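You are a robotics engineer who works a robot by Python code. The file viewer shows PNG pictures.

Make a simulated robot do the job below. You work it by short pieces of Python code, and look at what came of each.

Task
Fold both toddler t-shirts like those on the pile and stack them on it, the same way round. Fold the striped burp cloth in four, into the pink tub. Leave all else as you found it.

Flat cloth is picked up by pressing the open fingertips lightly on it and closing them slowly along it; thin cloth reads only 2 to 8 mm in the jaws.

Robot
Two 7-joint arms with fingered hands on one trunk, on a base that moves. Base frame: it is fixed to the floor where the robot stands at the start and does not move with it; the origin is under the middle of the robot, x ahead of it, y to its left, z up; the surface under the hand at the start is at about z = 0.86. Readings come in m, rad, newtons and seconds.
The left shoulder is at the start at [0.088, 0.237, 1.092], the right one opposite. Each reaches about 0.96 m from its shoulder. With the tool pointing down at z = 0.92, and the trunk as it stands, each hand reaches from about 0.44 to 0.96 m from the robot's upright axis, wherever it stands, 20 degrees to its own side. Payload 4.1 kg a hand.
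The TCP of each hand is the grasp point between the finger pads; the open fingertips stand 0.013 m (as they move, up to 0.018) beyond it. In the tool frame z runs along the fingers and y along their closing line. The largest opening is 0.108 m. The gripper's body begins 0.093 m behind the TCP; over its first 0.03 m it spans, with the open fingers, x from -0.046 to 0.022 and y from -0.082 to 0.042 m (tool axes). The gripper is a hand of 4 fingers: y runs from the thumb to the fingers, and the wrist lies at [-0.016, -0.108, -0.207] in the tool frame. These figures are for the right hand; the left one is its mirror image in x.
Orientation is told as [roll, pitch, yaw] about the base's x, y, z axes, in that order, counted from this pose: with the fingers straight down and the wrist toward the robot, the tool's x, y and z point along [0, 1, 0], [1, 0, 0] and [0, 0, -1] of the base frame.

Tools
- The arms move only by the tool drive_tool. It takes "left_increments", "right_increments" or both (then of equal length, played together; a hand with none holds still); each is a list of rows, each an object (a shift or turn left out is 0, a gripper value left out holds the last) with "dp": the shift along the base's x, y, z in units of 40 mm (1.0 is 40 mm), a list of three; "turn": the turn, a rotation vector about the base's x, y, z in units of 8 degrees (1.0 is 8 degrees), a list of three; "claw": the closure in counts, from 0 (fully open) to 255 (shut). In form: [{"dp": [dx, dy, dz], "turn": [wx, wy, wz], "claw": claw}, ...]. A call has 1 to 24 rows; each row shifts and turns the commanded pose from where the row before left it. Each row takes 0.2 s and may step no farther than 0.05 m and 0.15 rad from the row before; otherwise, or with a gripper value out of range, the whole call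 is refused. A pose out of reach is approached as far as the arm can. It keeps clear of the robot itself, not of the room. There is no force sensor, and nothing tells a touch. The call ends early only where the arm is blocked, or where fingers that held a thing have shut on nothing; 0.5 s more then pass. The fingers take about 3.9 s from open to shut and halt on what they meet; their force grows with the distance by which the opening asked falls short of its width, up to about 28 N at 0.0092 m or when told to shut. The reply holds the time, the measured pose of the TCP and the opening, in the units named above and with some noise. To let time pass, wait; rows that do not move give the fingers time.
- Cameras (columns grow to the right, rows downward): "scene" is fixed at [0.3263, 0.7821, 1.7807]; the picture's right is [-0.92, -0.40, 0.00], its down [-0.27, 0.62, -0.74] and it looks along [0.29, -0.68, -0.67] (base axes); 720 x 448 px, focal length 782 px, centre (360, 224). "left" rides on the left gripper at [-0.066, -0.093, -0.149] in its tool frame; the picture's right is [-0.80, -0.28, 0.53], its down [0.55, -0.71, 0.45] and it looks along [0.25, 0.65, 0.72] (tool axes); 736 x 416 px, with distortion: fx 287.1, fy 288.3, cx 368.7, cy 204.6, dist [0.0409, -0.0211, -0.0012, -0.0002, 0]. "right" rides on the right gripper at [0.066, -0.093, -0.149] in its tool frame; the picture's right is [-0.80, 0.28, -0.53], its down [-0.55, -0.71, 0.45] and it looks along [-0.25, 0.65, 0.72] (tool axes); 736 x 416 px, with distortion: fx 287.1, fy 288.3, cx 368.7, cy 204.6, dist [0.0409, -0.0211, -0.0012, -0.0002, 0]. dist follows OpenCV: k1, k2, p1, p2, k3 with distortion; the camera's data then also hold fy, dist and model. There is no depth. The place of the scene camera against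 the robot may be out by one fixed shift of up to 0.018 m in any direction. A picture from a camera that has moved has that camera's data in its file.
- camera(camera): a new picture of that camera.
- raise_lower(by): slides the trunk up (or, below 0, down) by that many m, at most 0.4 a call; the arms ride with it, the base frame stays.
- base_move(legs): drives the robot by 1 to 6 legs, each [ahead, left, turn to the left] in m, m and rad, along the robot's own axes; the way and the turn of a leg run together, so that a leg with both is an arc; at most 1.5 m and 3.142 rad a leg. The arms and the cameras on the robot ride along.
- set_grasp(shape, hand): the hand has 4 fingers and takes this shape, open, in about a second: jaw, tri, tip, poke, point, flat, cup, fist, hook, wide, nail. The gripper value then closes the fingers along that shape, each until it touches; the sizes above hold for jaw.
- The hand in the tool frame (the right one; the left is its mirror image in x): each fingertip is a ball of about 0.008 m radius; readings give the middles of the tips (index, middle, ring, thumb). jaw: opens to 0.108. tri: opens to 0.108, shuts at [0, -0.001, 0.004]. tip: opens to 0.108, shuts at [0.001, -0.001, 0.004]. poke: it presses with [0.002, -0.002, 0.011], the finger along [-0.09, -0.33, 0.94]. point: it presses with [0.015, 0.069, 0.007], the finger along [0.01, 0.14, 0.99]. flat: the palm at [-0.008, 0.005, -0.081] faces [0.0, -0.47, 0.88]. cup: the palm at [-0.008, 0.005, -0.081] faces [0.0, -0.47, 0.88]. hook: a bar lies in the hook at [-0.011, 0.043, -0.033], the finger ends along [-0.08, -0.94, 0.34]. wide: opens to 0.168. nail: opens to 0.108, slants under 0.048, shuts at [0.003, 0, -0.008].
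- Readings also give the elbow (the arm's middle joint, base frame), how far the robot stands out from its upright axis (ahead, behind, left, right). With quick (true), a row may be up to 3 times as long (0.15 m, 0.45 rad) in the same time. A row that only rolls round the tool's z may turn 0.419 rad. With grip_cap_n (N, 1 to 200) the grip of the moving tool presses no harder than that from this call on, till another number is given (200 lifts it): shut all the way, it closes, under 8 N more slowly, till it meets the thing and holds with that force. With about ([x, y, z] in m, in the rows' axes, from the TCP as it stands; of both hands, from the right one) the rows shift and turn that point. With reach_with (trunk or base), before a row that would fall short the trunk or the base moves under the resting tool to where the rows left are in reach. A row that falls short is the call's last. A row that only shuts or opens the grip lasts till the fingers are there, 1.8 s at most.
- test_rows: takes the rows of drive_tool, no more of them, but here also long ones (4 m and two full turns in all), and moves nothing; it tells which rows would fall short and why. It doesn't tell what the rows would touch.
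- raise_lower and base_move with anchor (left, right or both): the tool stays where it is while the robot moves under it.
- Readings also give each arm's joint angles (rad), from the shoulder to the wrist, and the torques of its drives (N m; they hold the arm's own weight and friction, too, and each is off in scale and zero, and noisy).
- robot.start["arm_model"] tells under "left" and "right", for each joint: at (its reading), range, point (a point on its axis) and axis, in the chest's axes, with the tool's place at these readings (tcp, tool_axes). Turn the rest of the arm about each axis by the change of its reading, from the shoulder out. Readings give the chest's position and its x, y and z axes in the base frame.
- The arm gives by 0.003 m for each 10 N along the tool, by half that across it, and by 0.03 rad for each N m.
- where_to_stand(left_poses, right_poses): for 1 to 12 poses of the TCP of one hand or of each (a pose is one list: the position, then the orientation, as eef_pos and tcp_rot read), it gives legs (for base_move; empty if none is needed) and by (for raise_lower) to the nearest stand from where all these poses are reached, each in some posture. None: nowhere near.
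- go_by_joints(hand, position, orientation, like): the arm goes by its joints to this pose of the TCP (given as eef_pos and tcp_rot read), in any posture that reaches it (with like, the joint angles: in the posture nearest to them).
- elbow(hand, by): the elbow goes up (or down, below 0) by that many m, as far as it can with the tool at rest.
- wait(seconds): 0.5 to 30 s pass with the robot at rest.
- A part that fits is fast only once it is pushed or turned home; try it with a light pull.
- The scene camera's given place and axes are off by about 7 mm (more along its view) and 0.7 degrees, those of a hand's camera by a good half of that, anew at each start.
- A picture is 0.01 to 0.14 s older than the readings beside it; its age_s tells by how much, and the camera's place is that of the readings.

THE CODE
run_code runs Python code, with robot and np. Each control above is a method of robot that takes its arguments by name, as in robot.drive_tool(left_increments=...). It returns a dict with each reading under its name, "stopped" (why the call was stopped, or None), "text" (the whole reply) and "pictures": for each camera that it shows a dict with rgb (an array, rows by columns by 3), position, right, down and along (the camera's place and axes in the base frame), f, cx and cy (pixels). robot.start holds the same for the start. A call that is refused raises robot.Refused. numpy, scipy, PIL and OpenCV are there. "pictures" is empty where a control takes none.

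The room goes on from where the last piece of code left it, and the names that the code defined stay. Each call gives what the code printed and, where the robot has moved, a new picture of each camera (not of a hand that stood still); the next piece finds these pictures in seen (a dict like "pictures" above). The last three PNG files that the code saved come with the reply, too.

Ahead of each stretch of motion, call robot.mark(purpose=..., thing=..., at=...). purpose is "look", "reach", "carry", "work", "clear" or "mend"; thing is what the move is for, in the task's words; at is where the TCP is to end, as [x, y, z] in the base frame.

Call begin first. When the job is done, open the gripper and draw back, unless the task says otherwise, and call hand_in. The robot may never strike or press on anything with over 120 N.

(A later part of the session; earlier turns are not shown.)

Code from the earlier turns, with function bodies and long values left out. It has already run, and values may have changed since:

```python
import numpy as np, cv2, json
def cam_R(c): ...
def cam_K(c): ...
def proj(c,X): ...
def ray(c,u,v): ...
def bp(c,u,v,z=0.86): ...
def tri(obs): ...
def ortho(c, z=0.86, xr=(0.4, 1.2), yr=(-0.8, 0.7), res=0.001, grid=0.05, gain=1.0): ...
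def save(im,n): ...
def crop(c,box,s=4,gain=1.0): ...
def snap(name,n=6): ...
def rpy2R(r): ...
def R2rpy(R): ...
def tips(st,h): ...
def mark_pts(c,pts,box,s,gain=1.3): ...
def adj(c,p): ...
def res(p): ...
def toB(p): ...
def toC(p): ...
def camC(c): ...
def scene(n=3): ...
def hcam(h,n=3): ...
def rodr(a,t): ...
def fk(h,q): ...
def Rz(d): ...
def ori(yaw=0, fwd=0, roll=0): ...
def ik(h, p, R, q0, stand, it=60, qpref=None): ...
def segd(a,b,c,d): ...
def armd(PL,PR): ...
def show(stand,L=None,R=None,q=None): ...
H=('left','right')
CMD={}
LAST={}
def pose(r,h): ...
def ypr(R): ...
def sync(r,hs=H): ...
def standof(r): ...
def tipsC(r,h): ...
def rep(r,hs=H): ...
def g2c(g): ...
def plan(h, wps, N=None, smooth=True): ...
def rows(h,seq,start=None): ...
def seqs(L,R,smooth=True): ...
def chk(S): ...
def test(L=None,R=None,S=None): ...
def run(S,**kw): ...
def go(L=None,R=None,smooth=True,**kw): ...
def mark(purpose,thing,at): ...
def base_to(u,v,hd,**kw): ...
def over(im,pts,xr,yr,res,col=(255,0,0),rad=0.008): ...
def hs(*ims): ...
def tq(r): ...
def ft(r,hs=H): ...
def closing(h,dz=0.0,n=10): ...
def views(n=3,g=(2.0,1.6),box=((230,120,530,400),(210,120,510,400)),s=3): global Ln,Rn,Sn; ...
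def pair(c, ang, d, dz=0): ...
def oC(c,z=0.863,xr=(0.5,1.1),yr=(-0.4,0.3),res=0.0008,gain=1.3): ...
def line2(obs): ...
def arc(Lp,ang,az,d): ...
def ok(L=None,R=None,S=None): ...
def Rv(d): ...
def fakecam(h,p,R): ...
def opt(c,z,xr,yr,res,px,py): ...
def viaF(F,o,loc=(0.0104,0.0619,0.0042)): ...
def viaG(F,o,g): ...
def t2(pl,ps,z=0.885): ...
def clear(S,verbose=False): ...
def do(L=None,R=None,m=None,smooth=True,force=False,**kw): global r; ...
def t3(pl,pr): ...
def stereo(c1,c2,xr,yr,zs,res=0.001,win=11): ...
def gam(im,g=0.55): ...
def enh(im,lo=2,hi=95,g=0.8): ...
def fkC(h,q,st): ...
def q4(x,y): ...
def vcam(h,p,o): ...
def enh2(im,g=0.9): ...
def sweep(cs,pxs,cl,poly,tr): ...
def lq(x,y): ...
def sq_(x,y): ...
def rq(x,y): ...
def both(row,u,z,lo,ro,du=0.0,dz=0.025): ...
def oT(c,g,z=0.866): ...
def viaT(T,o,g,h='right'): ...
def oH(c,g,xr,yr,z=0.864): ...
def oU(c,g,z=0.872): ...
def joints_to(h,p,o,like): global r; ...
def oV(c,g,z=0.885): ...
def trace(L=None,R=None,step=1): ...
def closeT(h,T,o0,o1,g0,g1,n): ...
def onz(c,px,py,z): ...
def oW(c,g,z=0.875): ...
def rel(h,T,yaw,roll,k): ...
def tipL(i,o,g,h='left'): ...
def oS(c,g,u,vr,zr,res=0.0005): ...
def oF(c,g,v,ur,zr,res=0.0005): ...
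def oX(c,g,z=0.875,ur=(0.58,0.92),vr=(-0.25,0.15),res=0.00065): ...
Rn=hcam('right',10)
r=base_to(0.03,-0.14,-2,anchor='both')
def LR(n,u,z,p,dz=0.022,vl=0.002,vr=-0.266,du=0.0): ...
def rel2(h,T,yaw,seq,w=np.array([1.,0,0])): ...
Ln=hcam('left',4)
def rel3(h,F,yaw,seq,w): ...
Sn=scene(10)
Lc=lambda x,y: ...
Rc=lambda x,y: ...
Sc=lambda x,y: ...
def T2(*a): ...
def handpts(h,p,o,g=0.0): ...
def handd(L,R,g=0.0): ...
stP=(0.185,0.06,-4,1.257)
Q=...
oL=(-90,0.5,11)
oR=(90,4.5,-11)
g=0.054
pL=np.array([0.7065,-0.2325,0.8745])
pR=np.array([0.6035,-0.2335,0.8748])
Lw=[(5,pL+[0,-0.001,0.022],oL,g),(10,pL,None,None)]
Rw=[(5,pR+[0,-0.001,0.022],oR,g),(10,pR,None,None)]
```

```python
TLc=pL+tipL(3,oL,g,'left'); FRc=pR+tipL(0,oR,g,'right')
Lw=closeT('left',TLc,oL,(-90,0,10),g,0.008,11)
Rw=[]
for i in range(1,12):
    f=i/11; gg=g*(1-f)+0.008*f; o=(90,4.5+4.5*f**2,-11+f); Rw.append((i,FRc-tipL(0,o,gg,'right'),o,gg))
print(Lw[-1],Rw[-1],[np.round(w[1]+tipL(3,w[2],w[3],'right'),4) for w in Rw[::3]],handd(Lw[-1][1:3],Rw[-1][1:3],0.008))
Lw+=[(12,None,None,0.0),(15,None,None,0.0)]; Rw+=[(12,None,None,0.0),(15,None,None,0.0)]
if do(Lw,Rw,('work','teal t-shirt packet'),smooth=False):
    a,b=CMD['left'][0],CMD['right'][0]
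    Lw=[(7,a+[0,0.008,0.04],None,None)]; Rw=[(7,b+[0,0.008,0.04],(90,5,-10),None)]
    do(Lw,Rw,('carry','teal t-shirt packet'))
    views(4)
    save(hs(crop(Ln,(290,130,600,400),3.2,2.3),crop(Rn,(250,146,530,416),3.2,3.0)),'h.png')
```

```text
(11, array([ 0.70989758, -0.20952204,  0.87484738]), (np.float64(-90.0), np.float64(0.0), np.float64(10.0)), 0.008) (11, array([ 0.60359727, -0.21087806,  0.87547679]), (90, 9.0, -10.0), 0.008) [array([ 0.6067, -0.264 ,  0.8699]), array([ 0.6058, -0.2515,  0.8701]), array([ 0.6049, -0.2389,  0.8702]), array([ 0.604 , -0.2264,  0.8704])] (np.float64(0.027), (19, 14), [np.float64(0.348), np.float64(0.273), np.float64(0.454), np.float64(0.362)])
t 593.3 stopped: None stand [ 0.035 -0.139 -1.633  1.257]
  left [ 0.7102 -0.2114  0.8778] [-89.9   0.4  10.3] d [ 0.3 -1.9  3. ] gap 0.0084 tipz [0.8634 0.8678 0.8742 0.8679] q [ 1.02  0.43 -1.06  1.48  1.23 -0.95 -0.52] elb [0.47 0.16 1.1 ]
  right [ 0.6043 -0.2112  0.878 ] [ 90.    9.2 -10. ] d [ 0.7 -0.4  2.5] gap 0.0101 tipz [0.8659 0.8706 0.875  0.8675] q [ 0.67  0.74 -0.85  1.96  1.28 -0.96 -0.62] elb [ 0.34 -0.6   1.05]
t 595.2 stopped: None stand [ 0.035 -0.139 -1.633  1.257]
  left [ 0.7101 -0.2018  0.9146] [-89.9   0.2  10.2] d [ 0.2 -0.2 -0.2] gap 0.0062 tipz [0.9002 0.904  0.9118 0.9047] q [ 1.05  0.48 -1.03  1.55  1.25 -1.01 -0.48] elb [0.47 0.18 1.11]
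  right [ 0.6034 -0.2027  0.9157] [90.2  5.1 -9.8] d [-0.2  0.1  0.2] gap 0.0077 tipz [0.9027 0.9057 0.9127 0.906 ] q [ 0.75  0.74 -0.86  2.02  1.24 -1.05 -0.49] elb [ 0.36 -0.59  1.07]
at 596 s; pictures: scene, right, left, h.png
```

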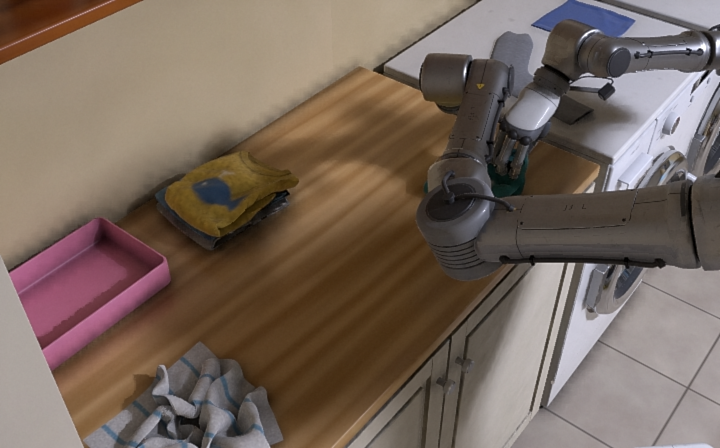

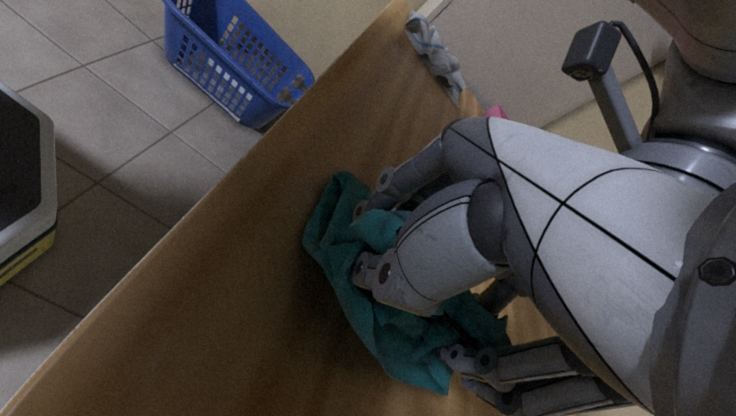

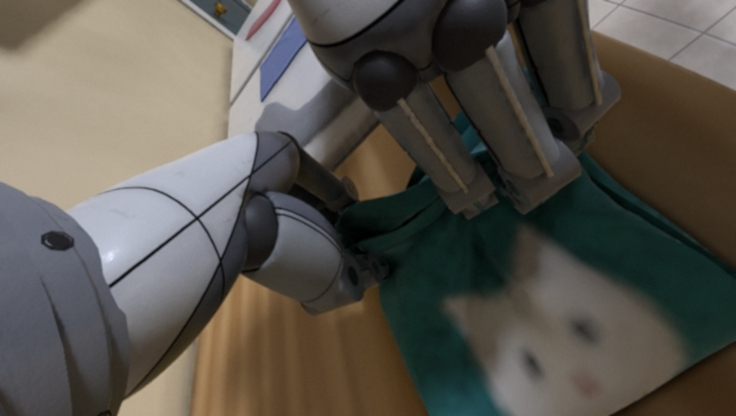

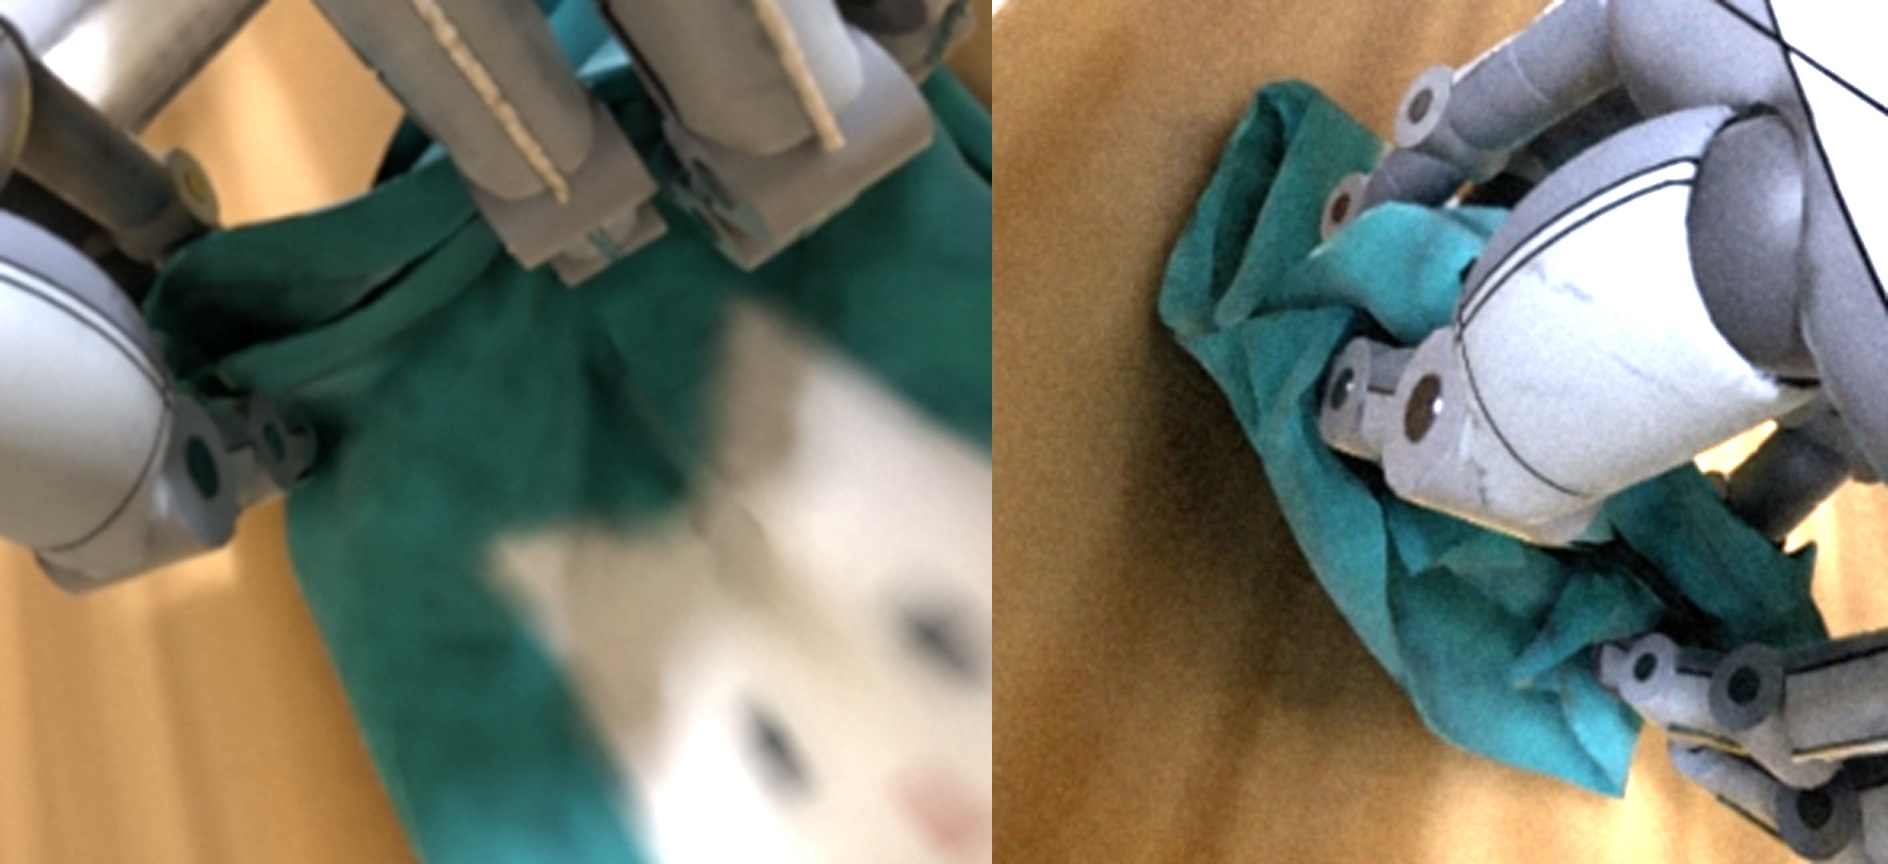

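```python
Lw=[(6,(0.7105,-0.17,0.965),(-90,0,12),None),(13,(0.711,-0.115,1.015),(-91,2,14),None),(17,(0.712,-0.095,1.045),(-92,3,15),None)]
Rw=[(6,(0.6035,-0.17,0.965),(90,3,-12),None),(13,(0.603,-0.113,1.015),(89,1,-14),None),(17,(0.604,-0.091,1.045),(88,0,-16),None)]
print(handd(Lw[-1][1:3],Rw[-1][1:3],0.008))
trace(Lw,Rw,6)
do(Lw,Rw,('carry','teal t-shirt packet'))
views(4)
save(hs(crop(Ln,(290,130,600,416),3.0,2.3),crop(Rn,(250,130,530,416),3.0,3.0)),'h.png')
```

```text
(np.float64(0.028), (20, 14), [np.float64(0.347), np.float64(0.187), np.float64(0.454), np.float64(0.3)])
0  l [ 1.06  0.48 -1.02  1.53  1.28 -1.02 -0.51] el [0.47 0.18 1.12] e 0.000 r [ 0.77  0.72 -0.87  2.    1.24 -1.06 -0.48] el [ 0.37 -0.59  1.07] e 0.000 0.11
6  l [ 1.09  0.6  -0.99  1.65  1.32 -1.04 -0.48] el [0.47 0.21 1.14] e 0.000 r [ 0.9   0.7  -0.91  2.05  1.19 -1.1  -0.32] el [ 0.4  -0.57  1.1 ] e 0.000 0.11
12  l [ 1.09  0.73 -0.93  1.74  1.42 -1.05 -0.54] el [0.46 0.26 1.17] e 0.000 r [ 1.03  0.62 -0.97  2.05  1.13 -1.15 -0.16] el [ 0.44 -0.53  1.13] e 0.000 0.11
16  l [ 1.1   0.79 -0.89  1.77  1.49 -1.07 -0.58] el [0.45 0.28 1.18] e 0.000 r [ 1.12  0.59 -1.    2.05  1.1  -1.18 -0.07] el [ 0.46 -0.51  1.16] e 0.000 0.11
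every row is in reach
t 600.8 stopped: None stand [ 0.035 -0.139 -1.633  1.256]
  left [ 0.7119 -0.0946  1.045 ] [-92.2   3.1  14.8] d [-0.1  0.4  0. ] gap 0.0062 tipz [1.0307 1.0358 1.0446 1.035 ] q [ 1.08  0.79 -0.85  1.8   1.47 -1.1  -0.56] elb [0.45 0.28 1.18]
  right [ 0.6039 -0.0912  1.0448] [ 88.3   0.1 -15.7] d [-0.1 -0.2 -0.2] gap 0.0064 tipz [1.032  1.0355 1.0435 1.034 ] q [ 1.05  0.54 -0.9   2.08  1.08 -1.28 -0.1 ] elb [ 0.45 -0.5   1.12]
at 602 s; pictures: scene, right, left, h.png
```

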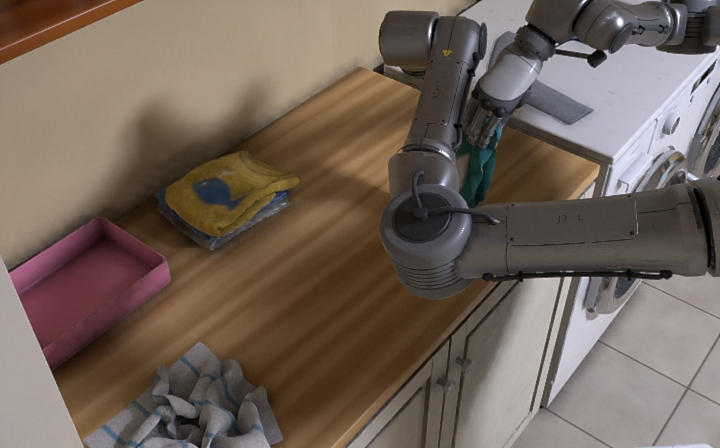

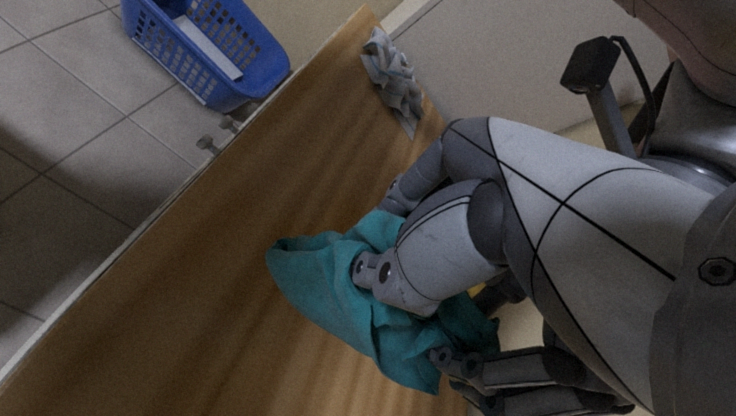

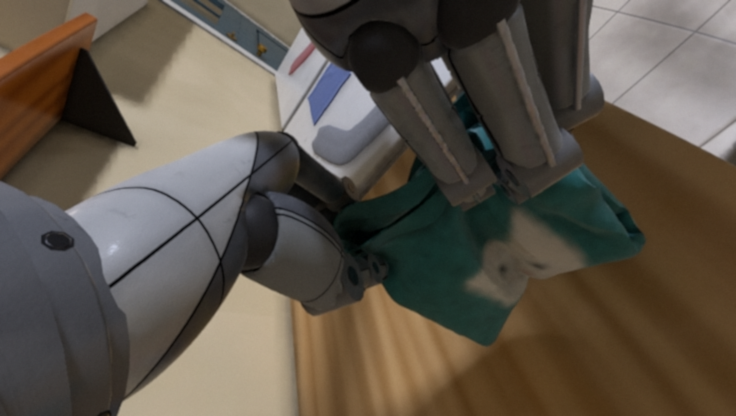

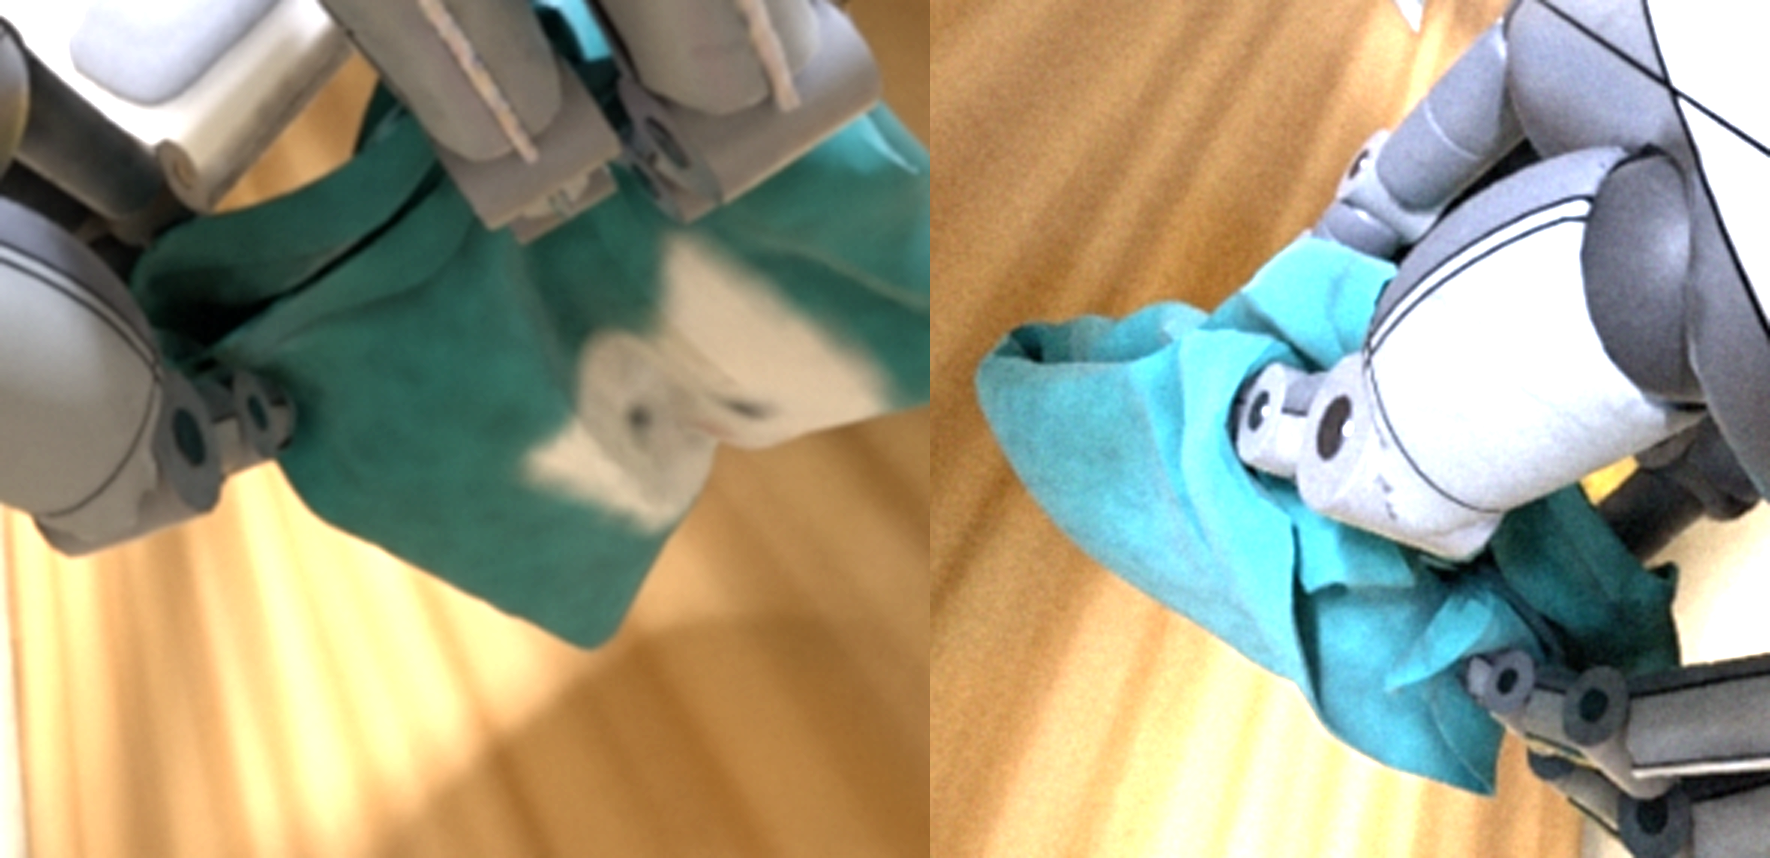

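```python
S_=scene(5)
save(hs(oX(S_,1.6,0.925,(0.82,1.12),(-0.02,0.32),0.0005),oX(S_,1.6,0.89,(0.82,1.12),(-0.02,0.32),0.0005)),'o.png')
Q={h:np.array(LAST['r'][h+'_joint angles']) for h in H}
for Lp,Rp in [(((0.87,0.12,1.085),(-96,14,20)),((0.762,0.131,1.085),(84,3,-22))),
              (((1.037,0.232,1.085),(-96,25,22)),((0.929,0.243,1.085),(84,12,-28))),
              (((1.037,0.232,1.085),(-96,20,25)),((0.929,0.243,1.085),(84,8,-30))),
              (((1.032,0.17,1.04),(-96,10,22)),((0.925,0.181,1.04),(84,6,-24))),
              (((1.024,0.11,0.935),(-96,0,16)),((0.917,0.121,0.935),(84,5,-16)))]:
    Q=show(stP,Lp,Rp,Q); print('     hands',handd(Lp,Rp))
print({h:[np.round(j['range'],2).tolist() for j in robot.start['arm_model'][h]['joints']] if 'joints' in robot.start['arm_model'][h] else robot.start['arm_model'][h].keys() for h in H})
```

```text
left ((0.87, 0.12, 1.085), (-96, 14, 20)) err 0.000 0.0 [ 0.98  0.9  -0.7   1.81  1.65 -0.99 -0.76] elbow [0.59 0.51 1.17] wrist [0.83 0.28 1.25]
  right ((0.762, 0.131, 1.085), (84, 3, -22)) err 0.000 0.0 [ 1.21  0.53 -1.04  2.05  0.97 -1.15  0.06] elbow [ 0.61 -0.3   1.18] wrist [0.69 0.02 1.28]
   dist [0.3  0.23 0.26 0.11]
     hands (np.float64(0.028), (19, 13), [np.float64(0.19), np.float64(0.051), np.float64(0.297), np.float64(0.168)])
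  left ((1.037, 0.232, 1.085), (-96, 25, 22)) err 0.000 0.0 [ 1.21  0.6  -0.28  0.65  1.76 -1.42 -1.57] elbow [0.65 0.39 1.21] wrist [0.99 0.42 1.22]
  right ((0.929, 0.243, 1.085), (84, 12, -28)) err 0.000 0.0 [ 1.37  0.22 -1.1   1.31  1.04 -0.75 -0.26] elbow [ 0.63 -0.17  1.2 ] wrist [0.83 0.11 1.25]
   dist [0.3  0.22 0.29 0.1 ]
     hands (np.float64(0.032), (19, 12), [np.float64(0.023), np.float64(0.054), np.float64(0.131), np.float64(0.054)])
  left ((1.037, 0.232, 1.085), (-96, 20, 25)) err 0.000 0.0 [ 1.14  0.63 -0.31  0.85  1.7  -1.35 -1.49] elbow [0.64 0.41 1.19] wrist [0.98 0.41 1.23]
  right ((0.929, 0.243, 1.085), (84, 8, -30)) err 0.000 0.0 [ 1.41  0.21 -1.14  1.3   1.02 -0.78 -0.23] elbow [ 0.63 -0.16  1.21] wrist [0.83 0.12 1.26]
   dist [0.29 0.21 0.28 0.1 ]
     hands (np.float64(0.027), (19, 12), [np.float64(0.023), np.float64(0.042), np.float64(0.131), np.float64(0.053)])
  left ((1.032, 0.17, 1.04), (-96, 10, 22)) err 0.000 0.0 [ 1.16  0.55 -0.48  0.92  1.57 -1.28 -1.37] elbow [0.65 0.38 1.18] wrist [0.98 0.32 1.22]
  right ((0.925, 0.181, 1.04), (84, 6, -24)) err 0.000 0.0 [ 1.34  0.32 -1.14  1.36  1.16 -0.81 -0.34] elbow [ 0.63 -0.21  1.2 ] wrist [0.84 0.06 1.22]
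   dist [0.28 0.22 0.26 0.1 ]
     hands (np.float64(0.026), (19, 13), [np.float64(0.028), np.float64(0.057), np.float64(0.134), np.float64(0.068)])
  left ((1.024, 0.11, 0.935), (-96, 0, 16)) err 0.000 0.0 [ 1.23  0.33 -0.62  0.62  1.45 -1.22 -1.43] elbow [0.66 0.29 1.17] wrist [0.99 0.22 1.14]
  right ((0.917, 0.121, 0.935), (84, 5, -16)) err 0.000 0.0 [ 1.19  0.35 -1.13  1.29  1.32 -0.8  -0.56] elbow [ 0.61 -0.24  1.14] wrist [0.86 0.   1.13]
   dist [0.24 0.21 0.24 0.11]
     hands (np.float64(0.025), (20, 14), [np.float64(0.035), np.float64(0.135), np.float64(0.141), np.float64(0.15)])
{'left': dict_keys(['at', 'range', 'point', 'axis', 'slides', 'tcp', 'tool_axes']), 'right': dict_keys(['at', 'range', 'point', 'axis', 'slides', 'tcp', 'tool_axes'])}
at 604 s; pictures: o.png
```

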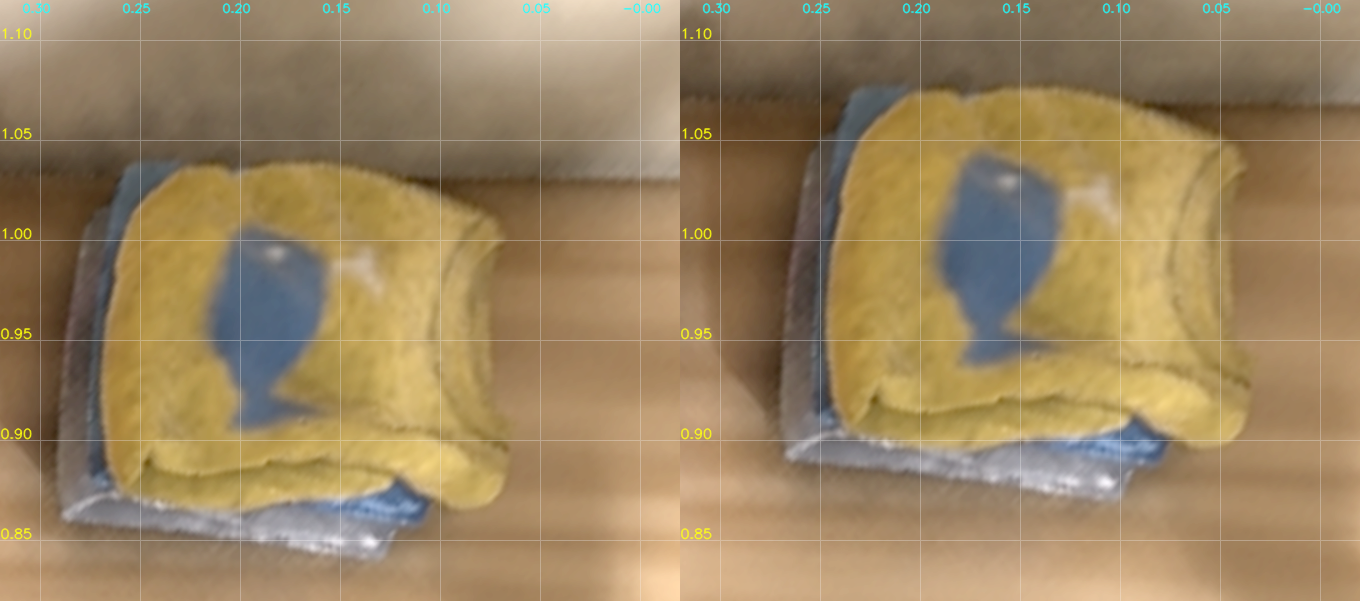

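```python
print({h:np.round(robot.start['arm_model'][h]['range'],2).tolist() for h in H})
for stP in [(0.185,0.09,-6,1.257),(0.18,0.11,-8,1.257)]:
  print(stP)
  Q={h:np.array(LAST['r'][h+'_joint angles']) for h in H}
  for Lp,Rp in [(((0.86,0.08,1.085),(-96,14,20)),((0.752,0.09,1.085),(84,3,-22))),
              (((0.95,0.16,1.085),(-96,18,23)),((0.842,0.17,1.085),(84,6,-26))),
              (((1.034,0.232,1.085),(-95,20,25)),((0.926,0.241,1.085),(85,8,-30))),
              (((1.029,0.17,1.04),(-95,10,22)),((0.921,0.18,1.04),(85,6,-24))),
              (((1.023,0.11,0.935),(-95,0,16)),((0.915,0.12,0.935),(85,5,-16))),
              (((1.02,0.08,0.925),(-95,0,14)),((0.912,0.09,0.925),(85,5,-14)))]:
    Q=show(stP,Lp,Rp,Q)
```

```text
{'left': [[-1.15, 2.97], [-0.4, 2.57], [-2.57, 2.57], [0.03, 2.51], [-2.86, 2.86], [-2.01, 2.01], [-3.0, 3.0]], 'right': [[-1.15, 2.97], [-0.4, 2.57], [-2.57, 2.57], [0.03, 2.51], [-2.86, 2.86], [-2.01, 2.01], [-3.0, 3.0]]}
(0.185, 0.09, -6, 1.257)
  left ((0.86, 0.08, 1.085), (-96, 14, 20)) err 0.000 0.0 [ 1.02  0.84 -0.77  1.87  1.5  -0.93 -0.58] elbow [0.62 0.5  1.17] wrist [0.82 0.24 1.25]
  right ((0.752, 0.09, 1.085), (84, 3, -22)) err 0.000 0.0 [ 1.15  0.65 -0.99  2.15  1.04 -1.14 -0.03] elbow [ 0.57 -0.33  1.17] wrist [ 0.68 -0.02  1.28]
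   dist [0.3  0.23 0.27 0.11]
  left ((0.95, 0.16, 1.085), (-96, 18, 23)) err 0.000 0.0 [ 0.99  0.83 -0.61  1.52  1.74 -1.02 -1.01] elbow [0.61 0.5  1.16] wrist [0.9  0.33 1.24]
  right ((0.842, 0.17, 1.085), (84, 6, -26)) err 0.000 0.0 [ 1.28  0.46 -1.09  1.78  0.99 -0.96 -0.1 ] elbow [ 0.61 -0.25  1.19] wrist [0.75 0.05 1.27]
   dist [0.32 0.23 0.28 0.1 ]
  left ((1.034, 0.232, 1.085), (-95, 20, 25)) err 0.000 0.0 [ 1.09  0.71 -0.44  1.02  1.78 -1.22 -1.38] elbow [0.64 0.46 1.18] wrist [0.98 0.41 1.23]
  right ((0.926, 0.241, 1.085), (85, 8, -30)) err 0.000 0.0 [ 1.4   0.25 -1.14  1.35  1.07 -0.78 -0.29] elbow [ 0.63 -0.16  1.21] wrist [0.83 0.12 1.26]
   dist [0.31 0.22 0.28 0.1 ]
  left ((1.029, 0.17, 1.04), (-95, 10, 22)) err 0.000 0.0 [ 1.13  0.61 -0.58  1.05  1.61 -1.18 -1.26] elbow [0.65 0.41 1.17] wrist [0.98 0.32 1.22]
  right ((0.921, 0.18, 1.04), (85, 6, -24)) err 0.000 0.0 [ 1.33  0.34 -1.13  1.39  1.22 -0.81 -0.41] elbow [ 0.62 -0.2   1.2 ] wrist [0.84 0.06 1.22]
   dist [0.29 0.22 0.26 0.1 ]
  left ((1.023, 0.11, 0.935), (-95, 0, 16)) err 0.000 0.0 [ 1.19  0.38 -0.71  0.75  1.48 -1.16 -1.3 ] elbow [0.66 0.32 1.16] wrist [0.99 0.22 1.14]
  right ((0.915, 0.12, 0.935), (85, 5, -16)) err 0.000 0.0 [ 1.19  0.36 -1.11  1.29  1.38 -0.83 -0.65] elbow [ 0.6  -0.22  1.15] wrist [ 0.86 -0.    1.13]
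   dist [0.25 0.21 0.24 0.11]
  left ((1.02, 0.08, 0.925), (-95, 0, 14)) err 0.000 0.0 [ 1.26  0.27 -0.67  0.56  1.46 -1.17 -1.36] elbow [0.66 0.28 1.17] wrist [1.   0.19 1.13]
  right ((0.912, 0.09, 0.925), (85, 5, -14)) err 0.000 0.0 [ 1.14  0.39 -1.06  1.3   1.42 -0.88 -0.72] elbow [ 0.59 -0.24  1.14] wrist [ 0.87 -0.03  1.12]
   dist [0.25 0.22 0.24 0.11]
(0.18, 0.11, -8, 1.257)
  left ((0.86, 0.08, 1.085), (-96, 14, 20)) err 0.000 0.0 [ 1.02  0.85 -0.78  1.87  1.47 -0.92 -0.55] elbow [0.62 0.51 1.17] wrist [0.82 0.24 1.25]
  right ((0.752, 0.09, 1.085), (84, 3, -22)) err 0.000 0.0 [ 1.15  0.65 -0.98  2.12  1.08 -1.12 -0.09] elbow [ 0.55 -0.32  1.17] wrist [ 0.68 -0.02  1.28]
   dist [0.3  0.23 0.27 0.11]
  left ((0.95, 0.16, 1.085), (-96, 18, 23)) err 0.000 0.0 [ 0.98  0.84 -0.62  1.54  1.72 -0.99 -0.98] elbow [0.62 0.51 1.16] wrist [0.9  0.33 1.24]
  right ((0.842, 0.17, 1.085), (84, 6, -26)) err 0.000 0.0 [ 1.28  0.46 -1.09  1.76  1.04 -0.94 -0.16] elbow [ 0.59 -0.24  1.19] wrist [0.75 0.05 1.27]
   dist [0.32 0.23 0.28 0.1 ]
  left ((1.034, 0.232, 1.085), (-95, 20, 25)) err 0.000 0.0 [ 1.07  0.74 -0.44  1.06  1.78 -1.19 -1.34] elbow [0.64 0.47 1.18] wrist [0.98 0.41 1.23]
  right ((0.926, 0.241, 1.085), (85, 8, -30)) err 0.000 0.0 [ 1.4   0.23 -1.13  1.32  1.12 -0.77 -0.36] elbow [ 0.61 -0.15  1.21] wrist [0.83 0.12 1.26]
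   dist [0.32 0.22 0.28 0.1 ]
  left ((1.029, 0.17, 1.04), (-95, 10, 22)) err 0.000 0.0 [ 1.12  0.63 -0.59  1.07  1.61 -1.16 -1.22] elbow [0.66 0.43 1.17] wrist [0.98 0.32 1.22]
  right ((0.921, 0.18, 1.04), (85, 6, -24)) err 0.000 0.0 [ 1.34  0.32 -1.12  1.36  1.27 -0.82 -0.49] elbow [ 0.61 -0.19  1.2 ] wrist [0.84 0.06 1.22]
   dist [0.29 0.22 0.26 0.1 ]
  left ((1.023, 0.11, 0.935), (-95, 0, 16)) err 0.000 0.0 [ 1.19  0.4  -0.71  0.76  1.47 -1.14 -1.27] elbow [0.67 0.33 1.16] wrist [0.99 0.22 1.14]
  right ((0.915, 0.12, 0.935), (85, 5, -16)) err 0.000 0.0 [ 1.19  0.33 -1.08  1.24  1.42 -0.85 -0.73] elbow [ 0.59 -0.21  1.15] wrist [ 0.86 -0.    1.13]
   dist [0.25 0.22 0.24 0.11]
  left ((1.02, 0.08, 0.925), (-95, 0, 14)) err 0.000 0.0 [ 1.26  0.28 -0.67  0.55  1.46 -1.15 -1.34] elbow [0.67 0.28 1.18] wrist [1.   0.19 1.13]
  right ((0.912, 0.09, 0.925), (85, 5, -14)) err 0.000 0.0 [ 1.15  0.36 -1.03  1.23  1.46 -0.91 -0.8 ] elbow [ 0.58 -0.22  1.14] wrist [ 0.87 -0.03  1.12]
   dist [0.25 0.22 0.24 0.11]
at 604 s; pictures: none, as the robot has not moved
```

```python
stP=(0.185,0.06,-4,1.257)
Lw=[(7,(0.708,-0.091,1.085),(-92.6,13,19),None)]; Rw=[(7,(0.5995,-0.086,1.085),(87.4,4,-21),None)]
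print(handd(Lw[-1][1:3],Rw[-1][1:3],0.008))
if do(Lw,Rw,('carry','teal t-shirt packet')):
    mark('carry','teal t-shirt packet',np.array([0.86,0.08,1.085]))
    r=base_to(0.185,0.06,-4)
    print(CMD['left'][2],CMD['right'][2])
    views(4)
    save(hs(crop(Ln,(190,30,660,416),2.0,2.0),crop(Rn,(180,30,600,416),2.0,2.6)),'h.png')
```

```text
(np.float64(0.029), (19, 13), [np.float64(0.351), np.float64(0.197), np.float64(0.459), np.float64(0.318)])
t 609.1 stopped: None stand [ 0.035 -0.139 -1.633  1.256]
  left [ 0.7084 -0.0907  1.0847] [-92.5  13.2  18.9] d [ 0.4  0.3 -0.3] gap 0.005 tipz [1.072  1.0778 1.0871 1.0738] q [ 1.01  0.84 -0.74  1.88  1.52 -0.99 -0.59] elb [0.43 0.31 1.17]
  right [ 0.5999 -0.0863  1.0844] [ 87.5   4.  -20.6] d [ 0.4 -0.3 -0.6] gap 0.0064 tipz [1.0724 1.0769 1.0858 1.0732] q [ 1.06  0.56 -0.87  2.16  1.   -1.28 -0.05] elb [ 0.45 -0.51  1.13]
t 611.5 stopped: None stand [ 0.188  0.06  -3.638  1.256]
  left [0.8612 0.0823 1.0848] [-94.8  13.2  18.9] d [0. 0. 0.] gap 0.0055 tipz [1.0743 1.0784 1.0872 1.0739] q [ 1.01  0.84 -0.74  1.88  1.52 -0.99 -0.59] elb [0.6  0.49 1.17]
  right [0.7529 0.0914 1.0846] [ 85.2   4.  -20.6] d [0. 0. 0.] gap 0.0064 tipz [1.0726 1.0771 1.087  1.0734] q [ 1.06  0.56 -0.87  2.16  1.   -1.28 -0.05] elb [ 0.59 -0.32  1.13]
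255 255
at 612 s; pictures: scene, right, left, h.png
```

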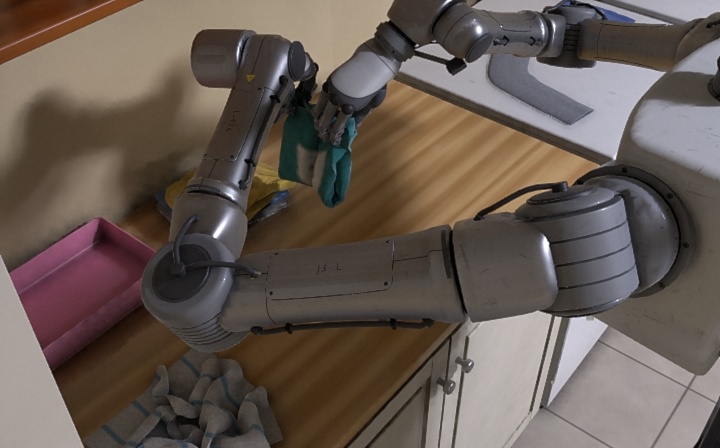

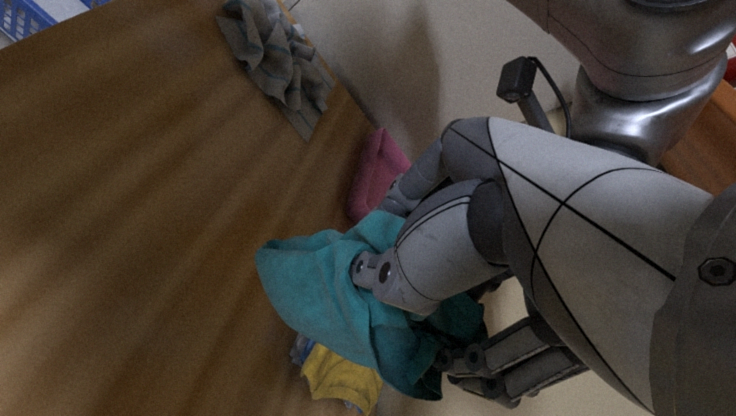

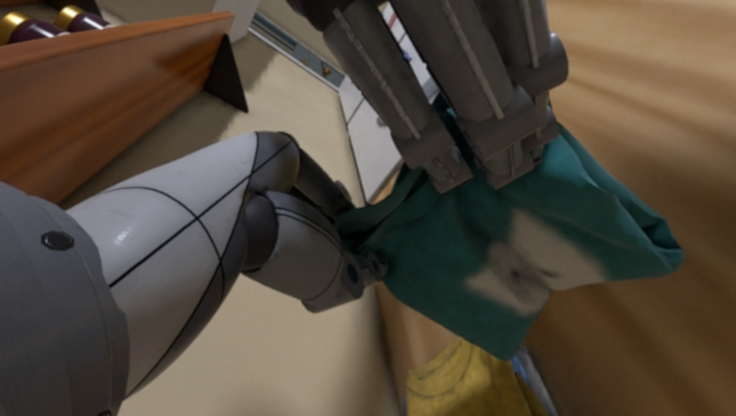

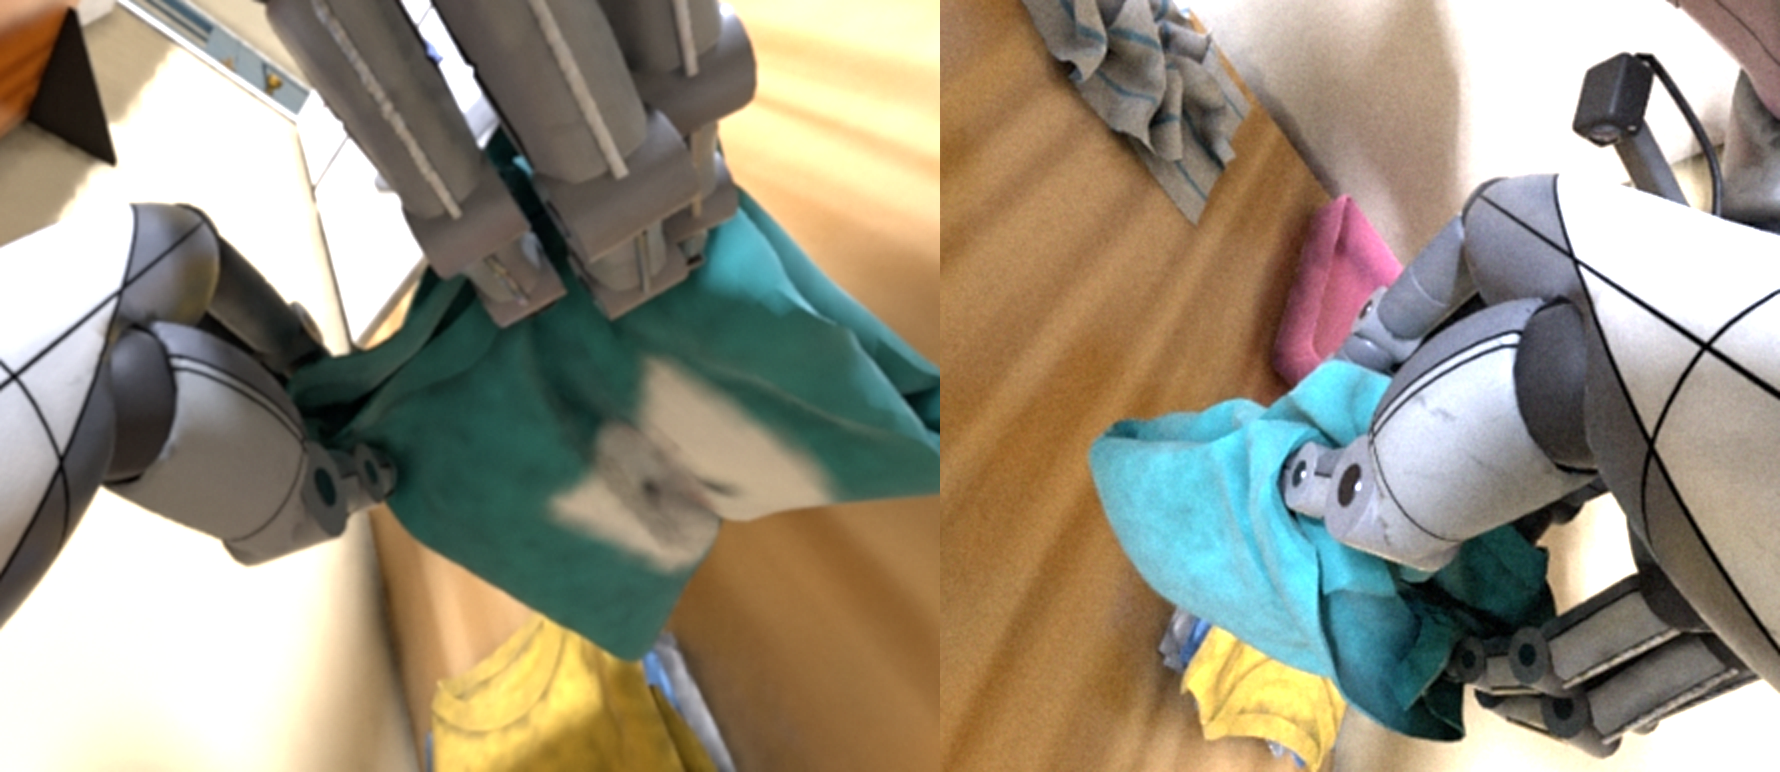

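```python
for n,o in dict(near=[(Sn,333,207),(Ln,682,262),(Rn,256,256)],far=[(Sn,280,178),(Ln,508,359)],mid=[(Sn,312,186),(Ln,550,290)]).items():
    X,e=tri(o); print(n,np.round(X,3),e)
def onu(c,px,py,u):
    d=ray(c,px,py); return c['position']+d*(u-c['position'][0])/d[0]
print('bracket -v',np.round(onu(Ln,245,110,1.10),3))
q,e1,e2,P=ik('left',CMD['left'][0],CMD['left'][1],np.array(LAST['r']['left_joint angles']),standof(LAST['r']))
print(np.round(P,3)); print(np.round(proj(Sn,np.array(P)),0))
save(crop(Sn,(150,0,420,230),4,1.6),'s.png')
```

```text
near [0.749 0.12  0.957] [array([0.8, 2. ]), array([-2.2, -3.1]), array([3.8, 0.5])]
far [0.873 0.114 0.954] [array([0.4, 0. ]), array([-0.2,  0.9])]
mid [0.817 0.093 0.954] [array([ 1.3, -0.6]), array([1. , 3.4])]
bracket -v [ 1.1   -0.659  1.214]
[[0.264 0.221 1.257]
 [0.287 0.29  1.267]
 [0.376 0.356 1.236]
 [0.602 0.488 1.172]
 [0.673 0.408 1.198]
 [0.822 0.237 1.256]
 [0.833 0.195 1.223]
 [0.861 0.082 1.085]]
[[633. 236.]
 [581. 257.]
 [460. 277.]
 [208. 292.]
 [215. 207.]
 [227.  60.]
 [247.  66.]
 [294. 107.]]
at 612 s; pictures: s.png
```

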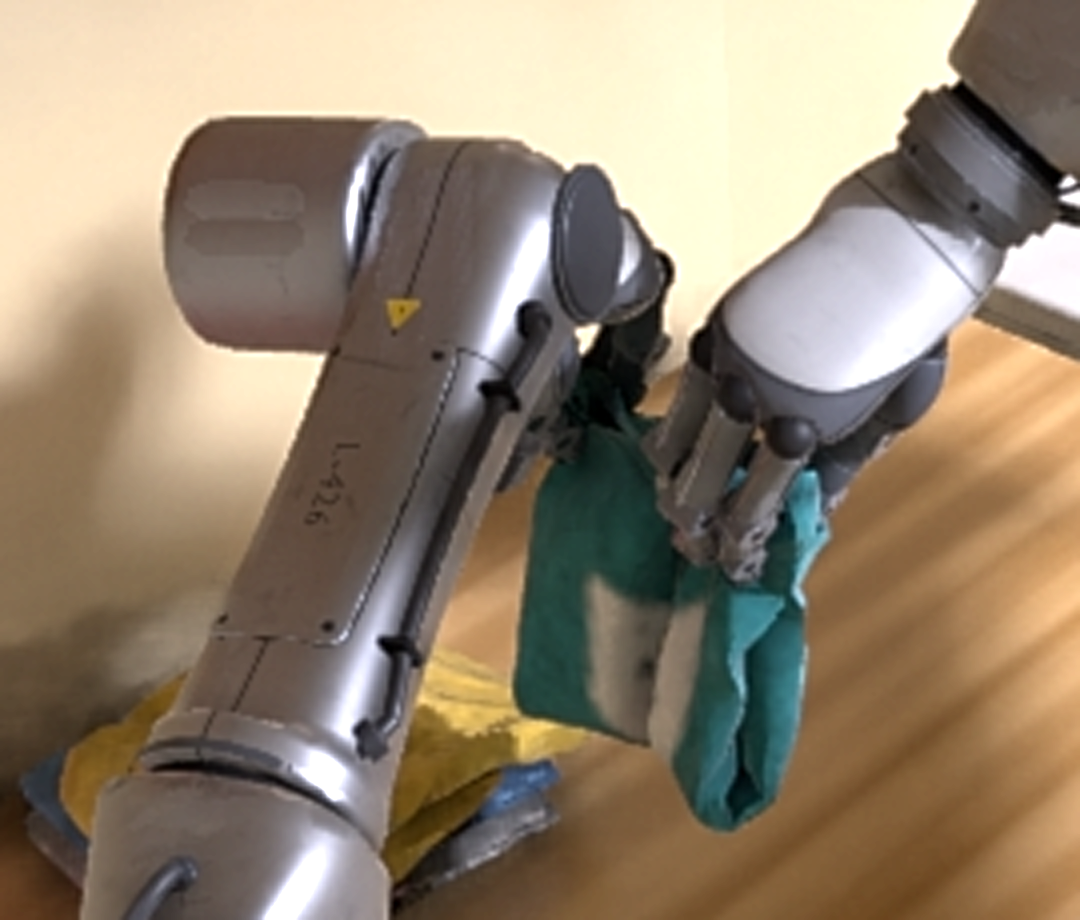

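```python
c=vcam('right',(0.6008,-0.1952,0.9249),(89.8,22.1,0.5)); 
c2=vcam('right',(0.5998,-0.2314,0.894),(89.9,25.0,0.3))
print(np.round(onu(c2,589,118,1.10),3),np.round(onu(c2,560,35,0.908),3))
Lw=[(8,(0.945,0.16,1.082),(-95,17,22),None),(18,(1.031,0.220,1.072),(-95,18,24),None)]
Rw=[(8,(0.837,0.169,1.082),(85,6,-25),None),(18,(0.923,0.229,1.072),(85,8,-28),None)]
print(handd(Lw[0][1:3],Rw[0][1:3],0.008),handd(Lw[-1][1:3],Rw[-1][1:3],0.008))
trace(Lw,Rw,3); print(clear(seqs(Lw,Rw)))
```

```text
[1.1   0.484 1.223] [0.908 0.585 1.338]
(np.float64(0.028), (19, 13), [np.float64(0.115), np.float64(0.034), np.float64(0.222), np.float64(0.11)]) (np.float64(0.027), (19, 12), [np.float64(0.029), np.float64(0.048), np.float64(0.137), np.float64(0.058)])
0  l [ 1.01  0.84 -0.73  1.81  1.57 -0.99 -0.68] el [0.6  0.49 1.17] e 0.000 r [ 1.08  0.53 -0.89  2.09  1.   -1.24 -0.07] el [ 0.59 -0.31  1.13] e 0.000 0.11
3  l [ 1.    0.85 -0.68  1.69  1.67 -1.   -0.84] el [0.6  0.49 1.17] e 0.000 r [ 1.14  0.47 -0.94  1.95  0.97 -1.17 -0.09] el [ 0.61 -0.28  1.15] e 0.000 0.11
6  l [ 1.    0.84 -0.64  1.56  1.74 -1.03 -0.98] el [0.6  0.49 1.17] e 0.000 r [ 1.19  0.41 -0.98  1.82  0.95 -1.1  -0.12] el [ 0.62 -0.26  1.16] e 0.000 0.1
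9  l [ 1.02  0.81 -0.6   1.41  1.79 -1.08 -1.11] el [0.61 0.48 1.17] e 0.000 r [ 1.23  0.36 -1.    1.7   0.95 -1.03 -0.16] el [ 0.62 -0.23  1.16] e 0.000 0.1
12  l [ 1.06  0.77 -0.57  1.26  1.81 -1.14 -1.23] el [0.62 0.46 1.17] e 0.000 r [ 1.27  0.31 -1.03  1.56  0.97 -0.96 -0.21] el [ 0.63 -0.21  1.17] e 0.000 0.1
15  l [ 1.1   0.73 -0.54  1.08  1.82 -1.2  -1.34] el [0.63 0.45 1.18] e 0.000 r [ 1.31  0.26 -1.05  1.43  1.   -0.89 -0.26] el [ 0.63 -0.19  1.18] e 0.000 0.1
17  l [ 1.14  0.69 -0.52  0.95  1.82 -1.23 -1.43] el [0.64 0.43 1.19] e 0.000 r [ 1.33  0.23 -1.06  1.35  1.02 -0.85 -0.3 ] el [ 0.63 -0.17  1.19] e 0.000 0.1
every row is in reach
[]
at 612 s; pictures: scene
```

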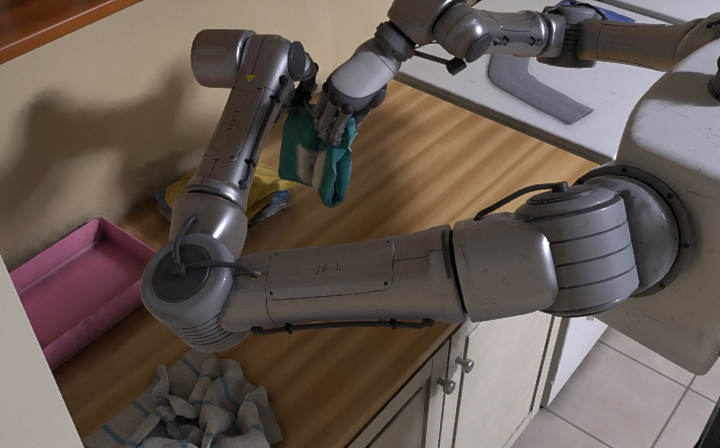

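```python
do(Lw,Rw,('carry','teal t-shirt packet'))
views(4)
save(hs(crop(Ln,(290,130,700,416),2.4,2.0),crop(Rn,(160,130,560,416),2.4,2.6)),'h.png')
save(crop(Sn,(100,40,380,290),3.5,1.8),'s.png')
```

```text
t 615.9 stopped: None stand [ 0.188  0.06  -3.638  1.256]
  left [1.0309 0.2208 1.0717] [-95.   17.7  23.8] d [-0.1  0.8 -0.3] gap 0.0055 tipz [1.0622 1.067  1.0763 1.0613] q [ 1.12  0.73 -0.54  1.04  1.83 -1.21 -1.38] elb [0.63 0.44 1.19]
  right [0.9229 0.2288 1.0716] [ 84.8   7.9 -28. ] d [-0.1 -0.2 -0.4] gap 0.0064 tipz [1.0604 1.0664 1.0775 1.0602] q [ 1.27  0.19 -0.95  1.39  0.94 -0.95 -0.34] elb [ 0.63 -0.17  1.16]
at 617 s; pictures: scene, right, left, h.png, s.png
```

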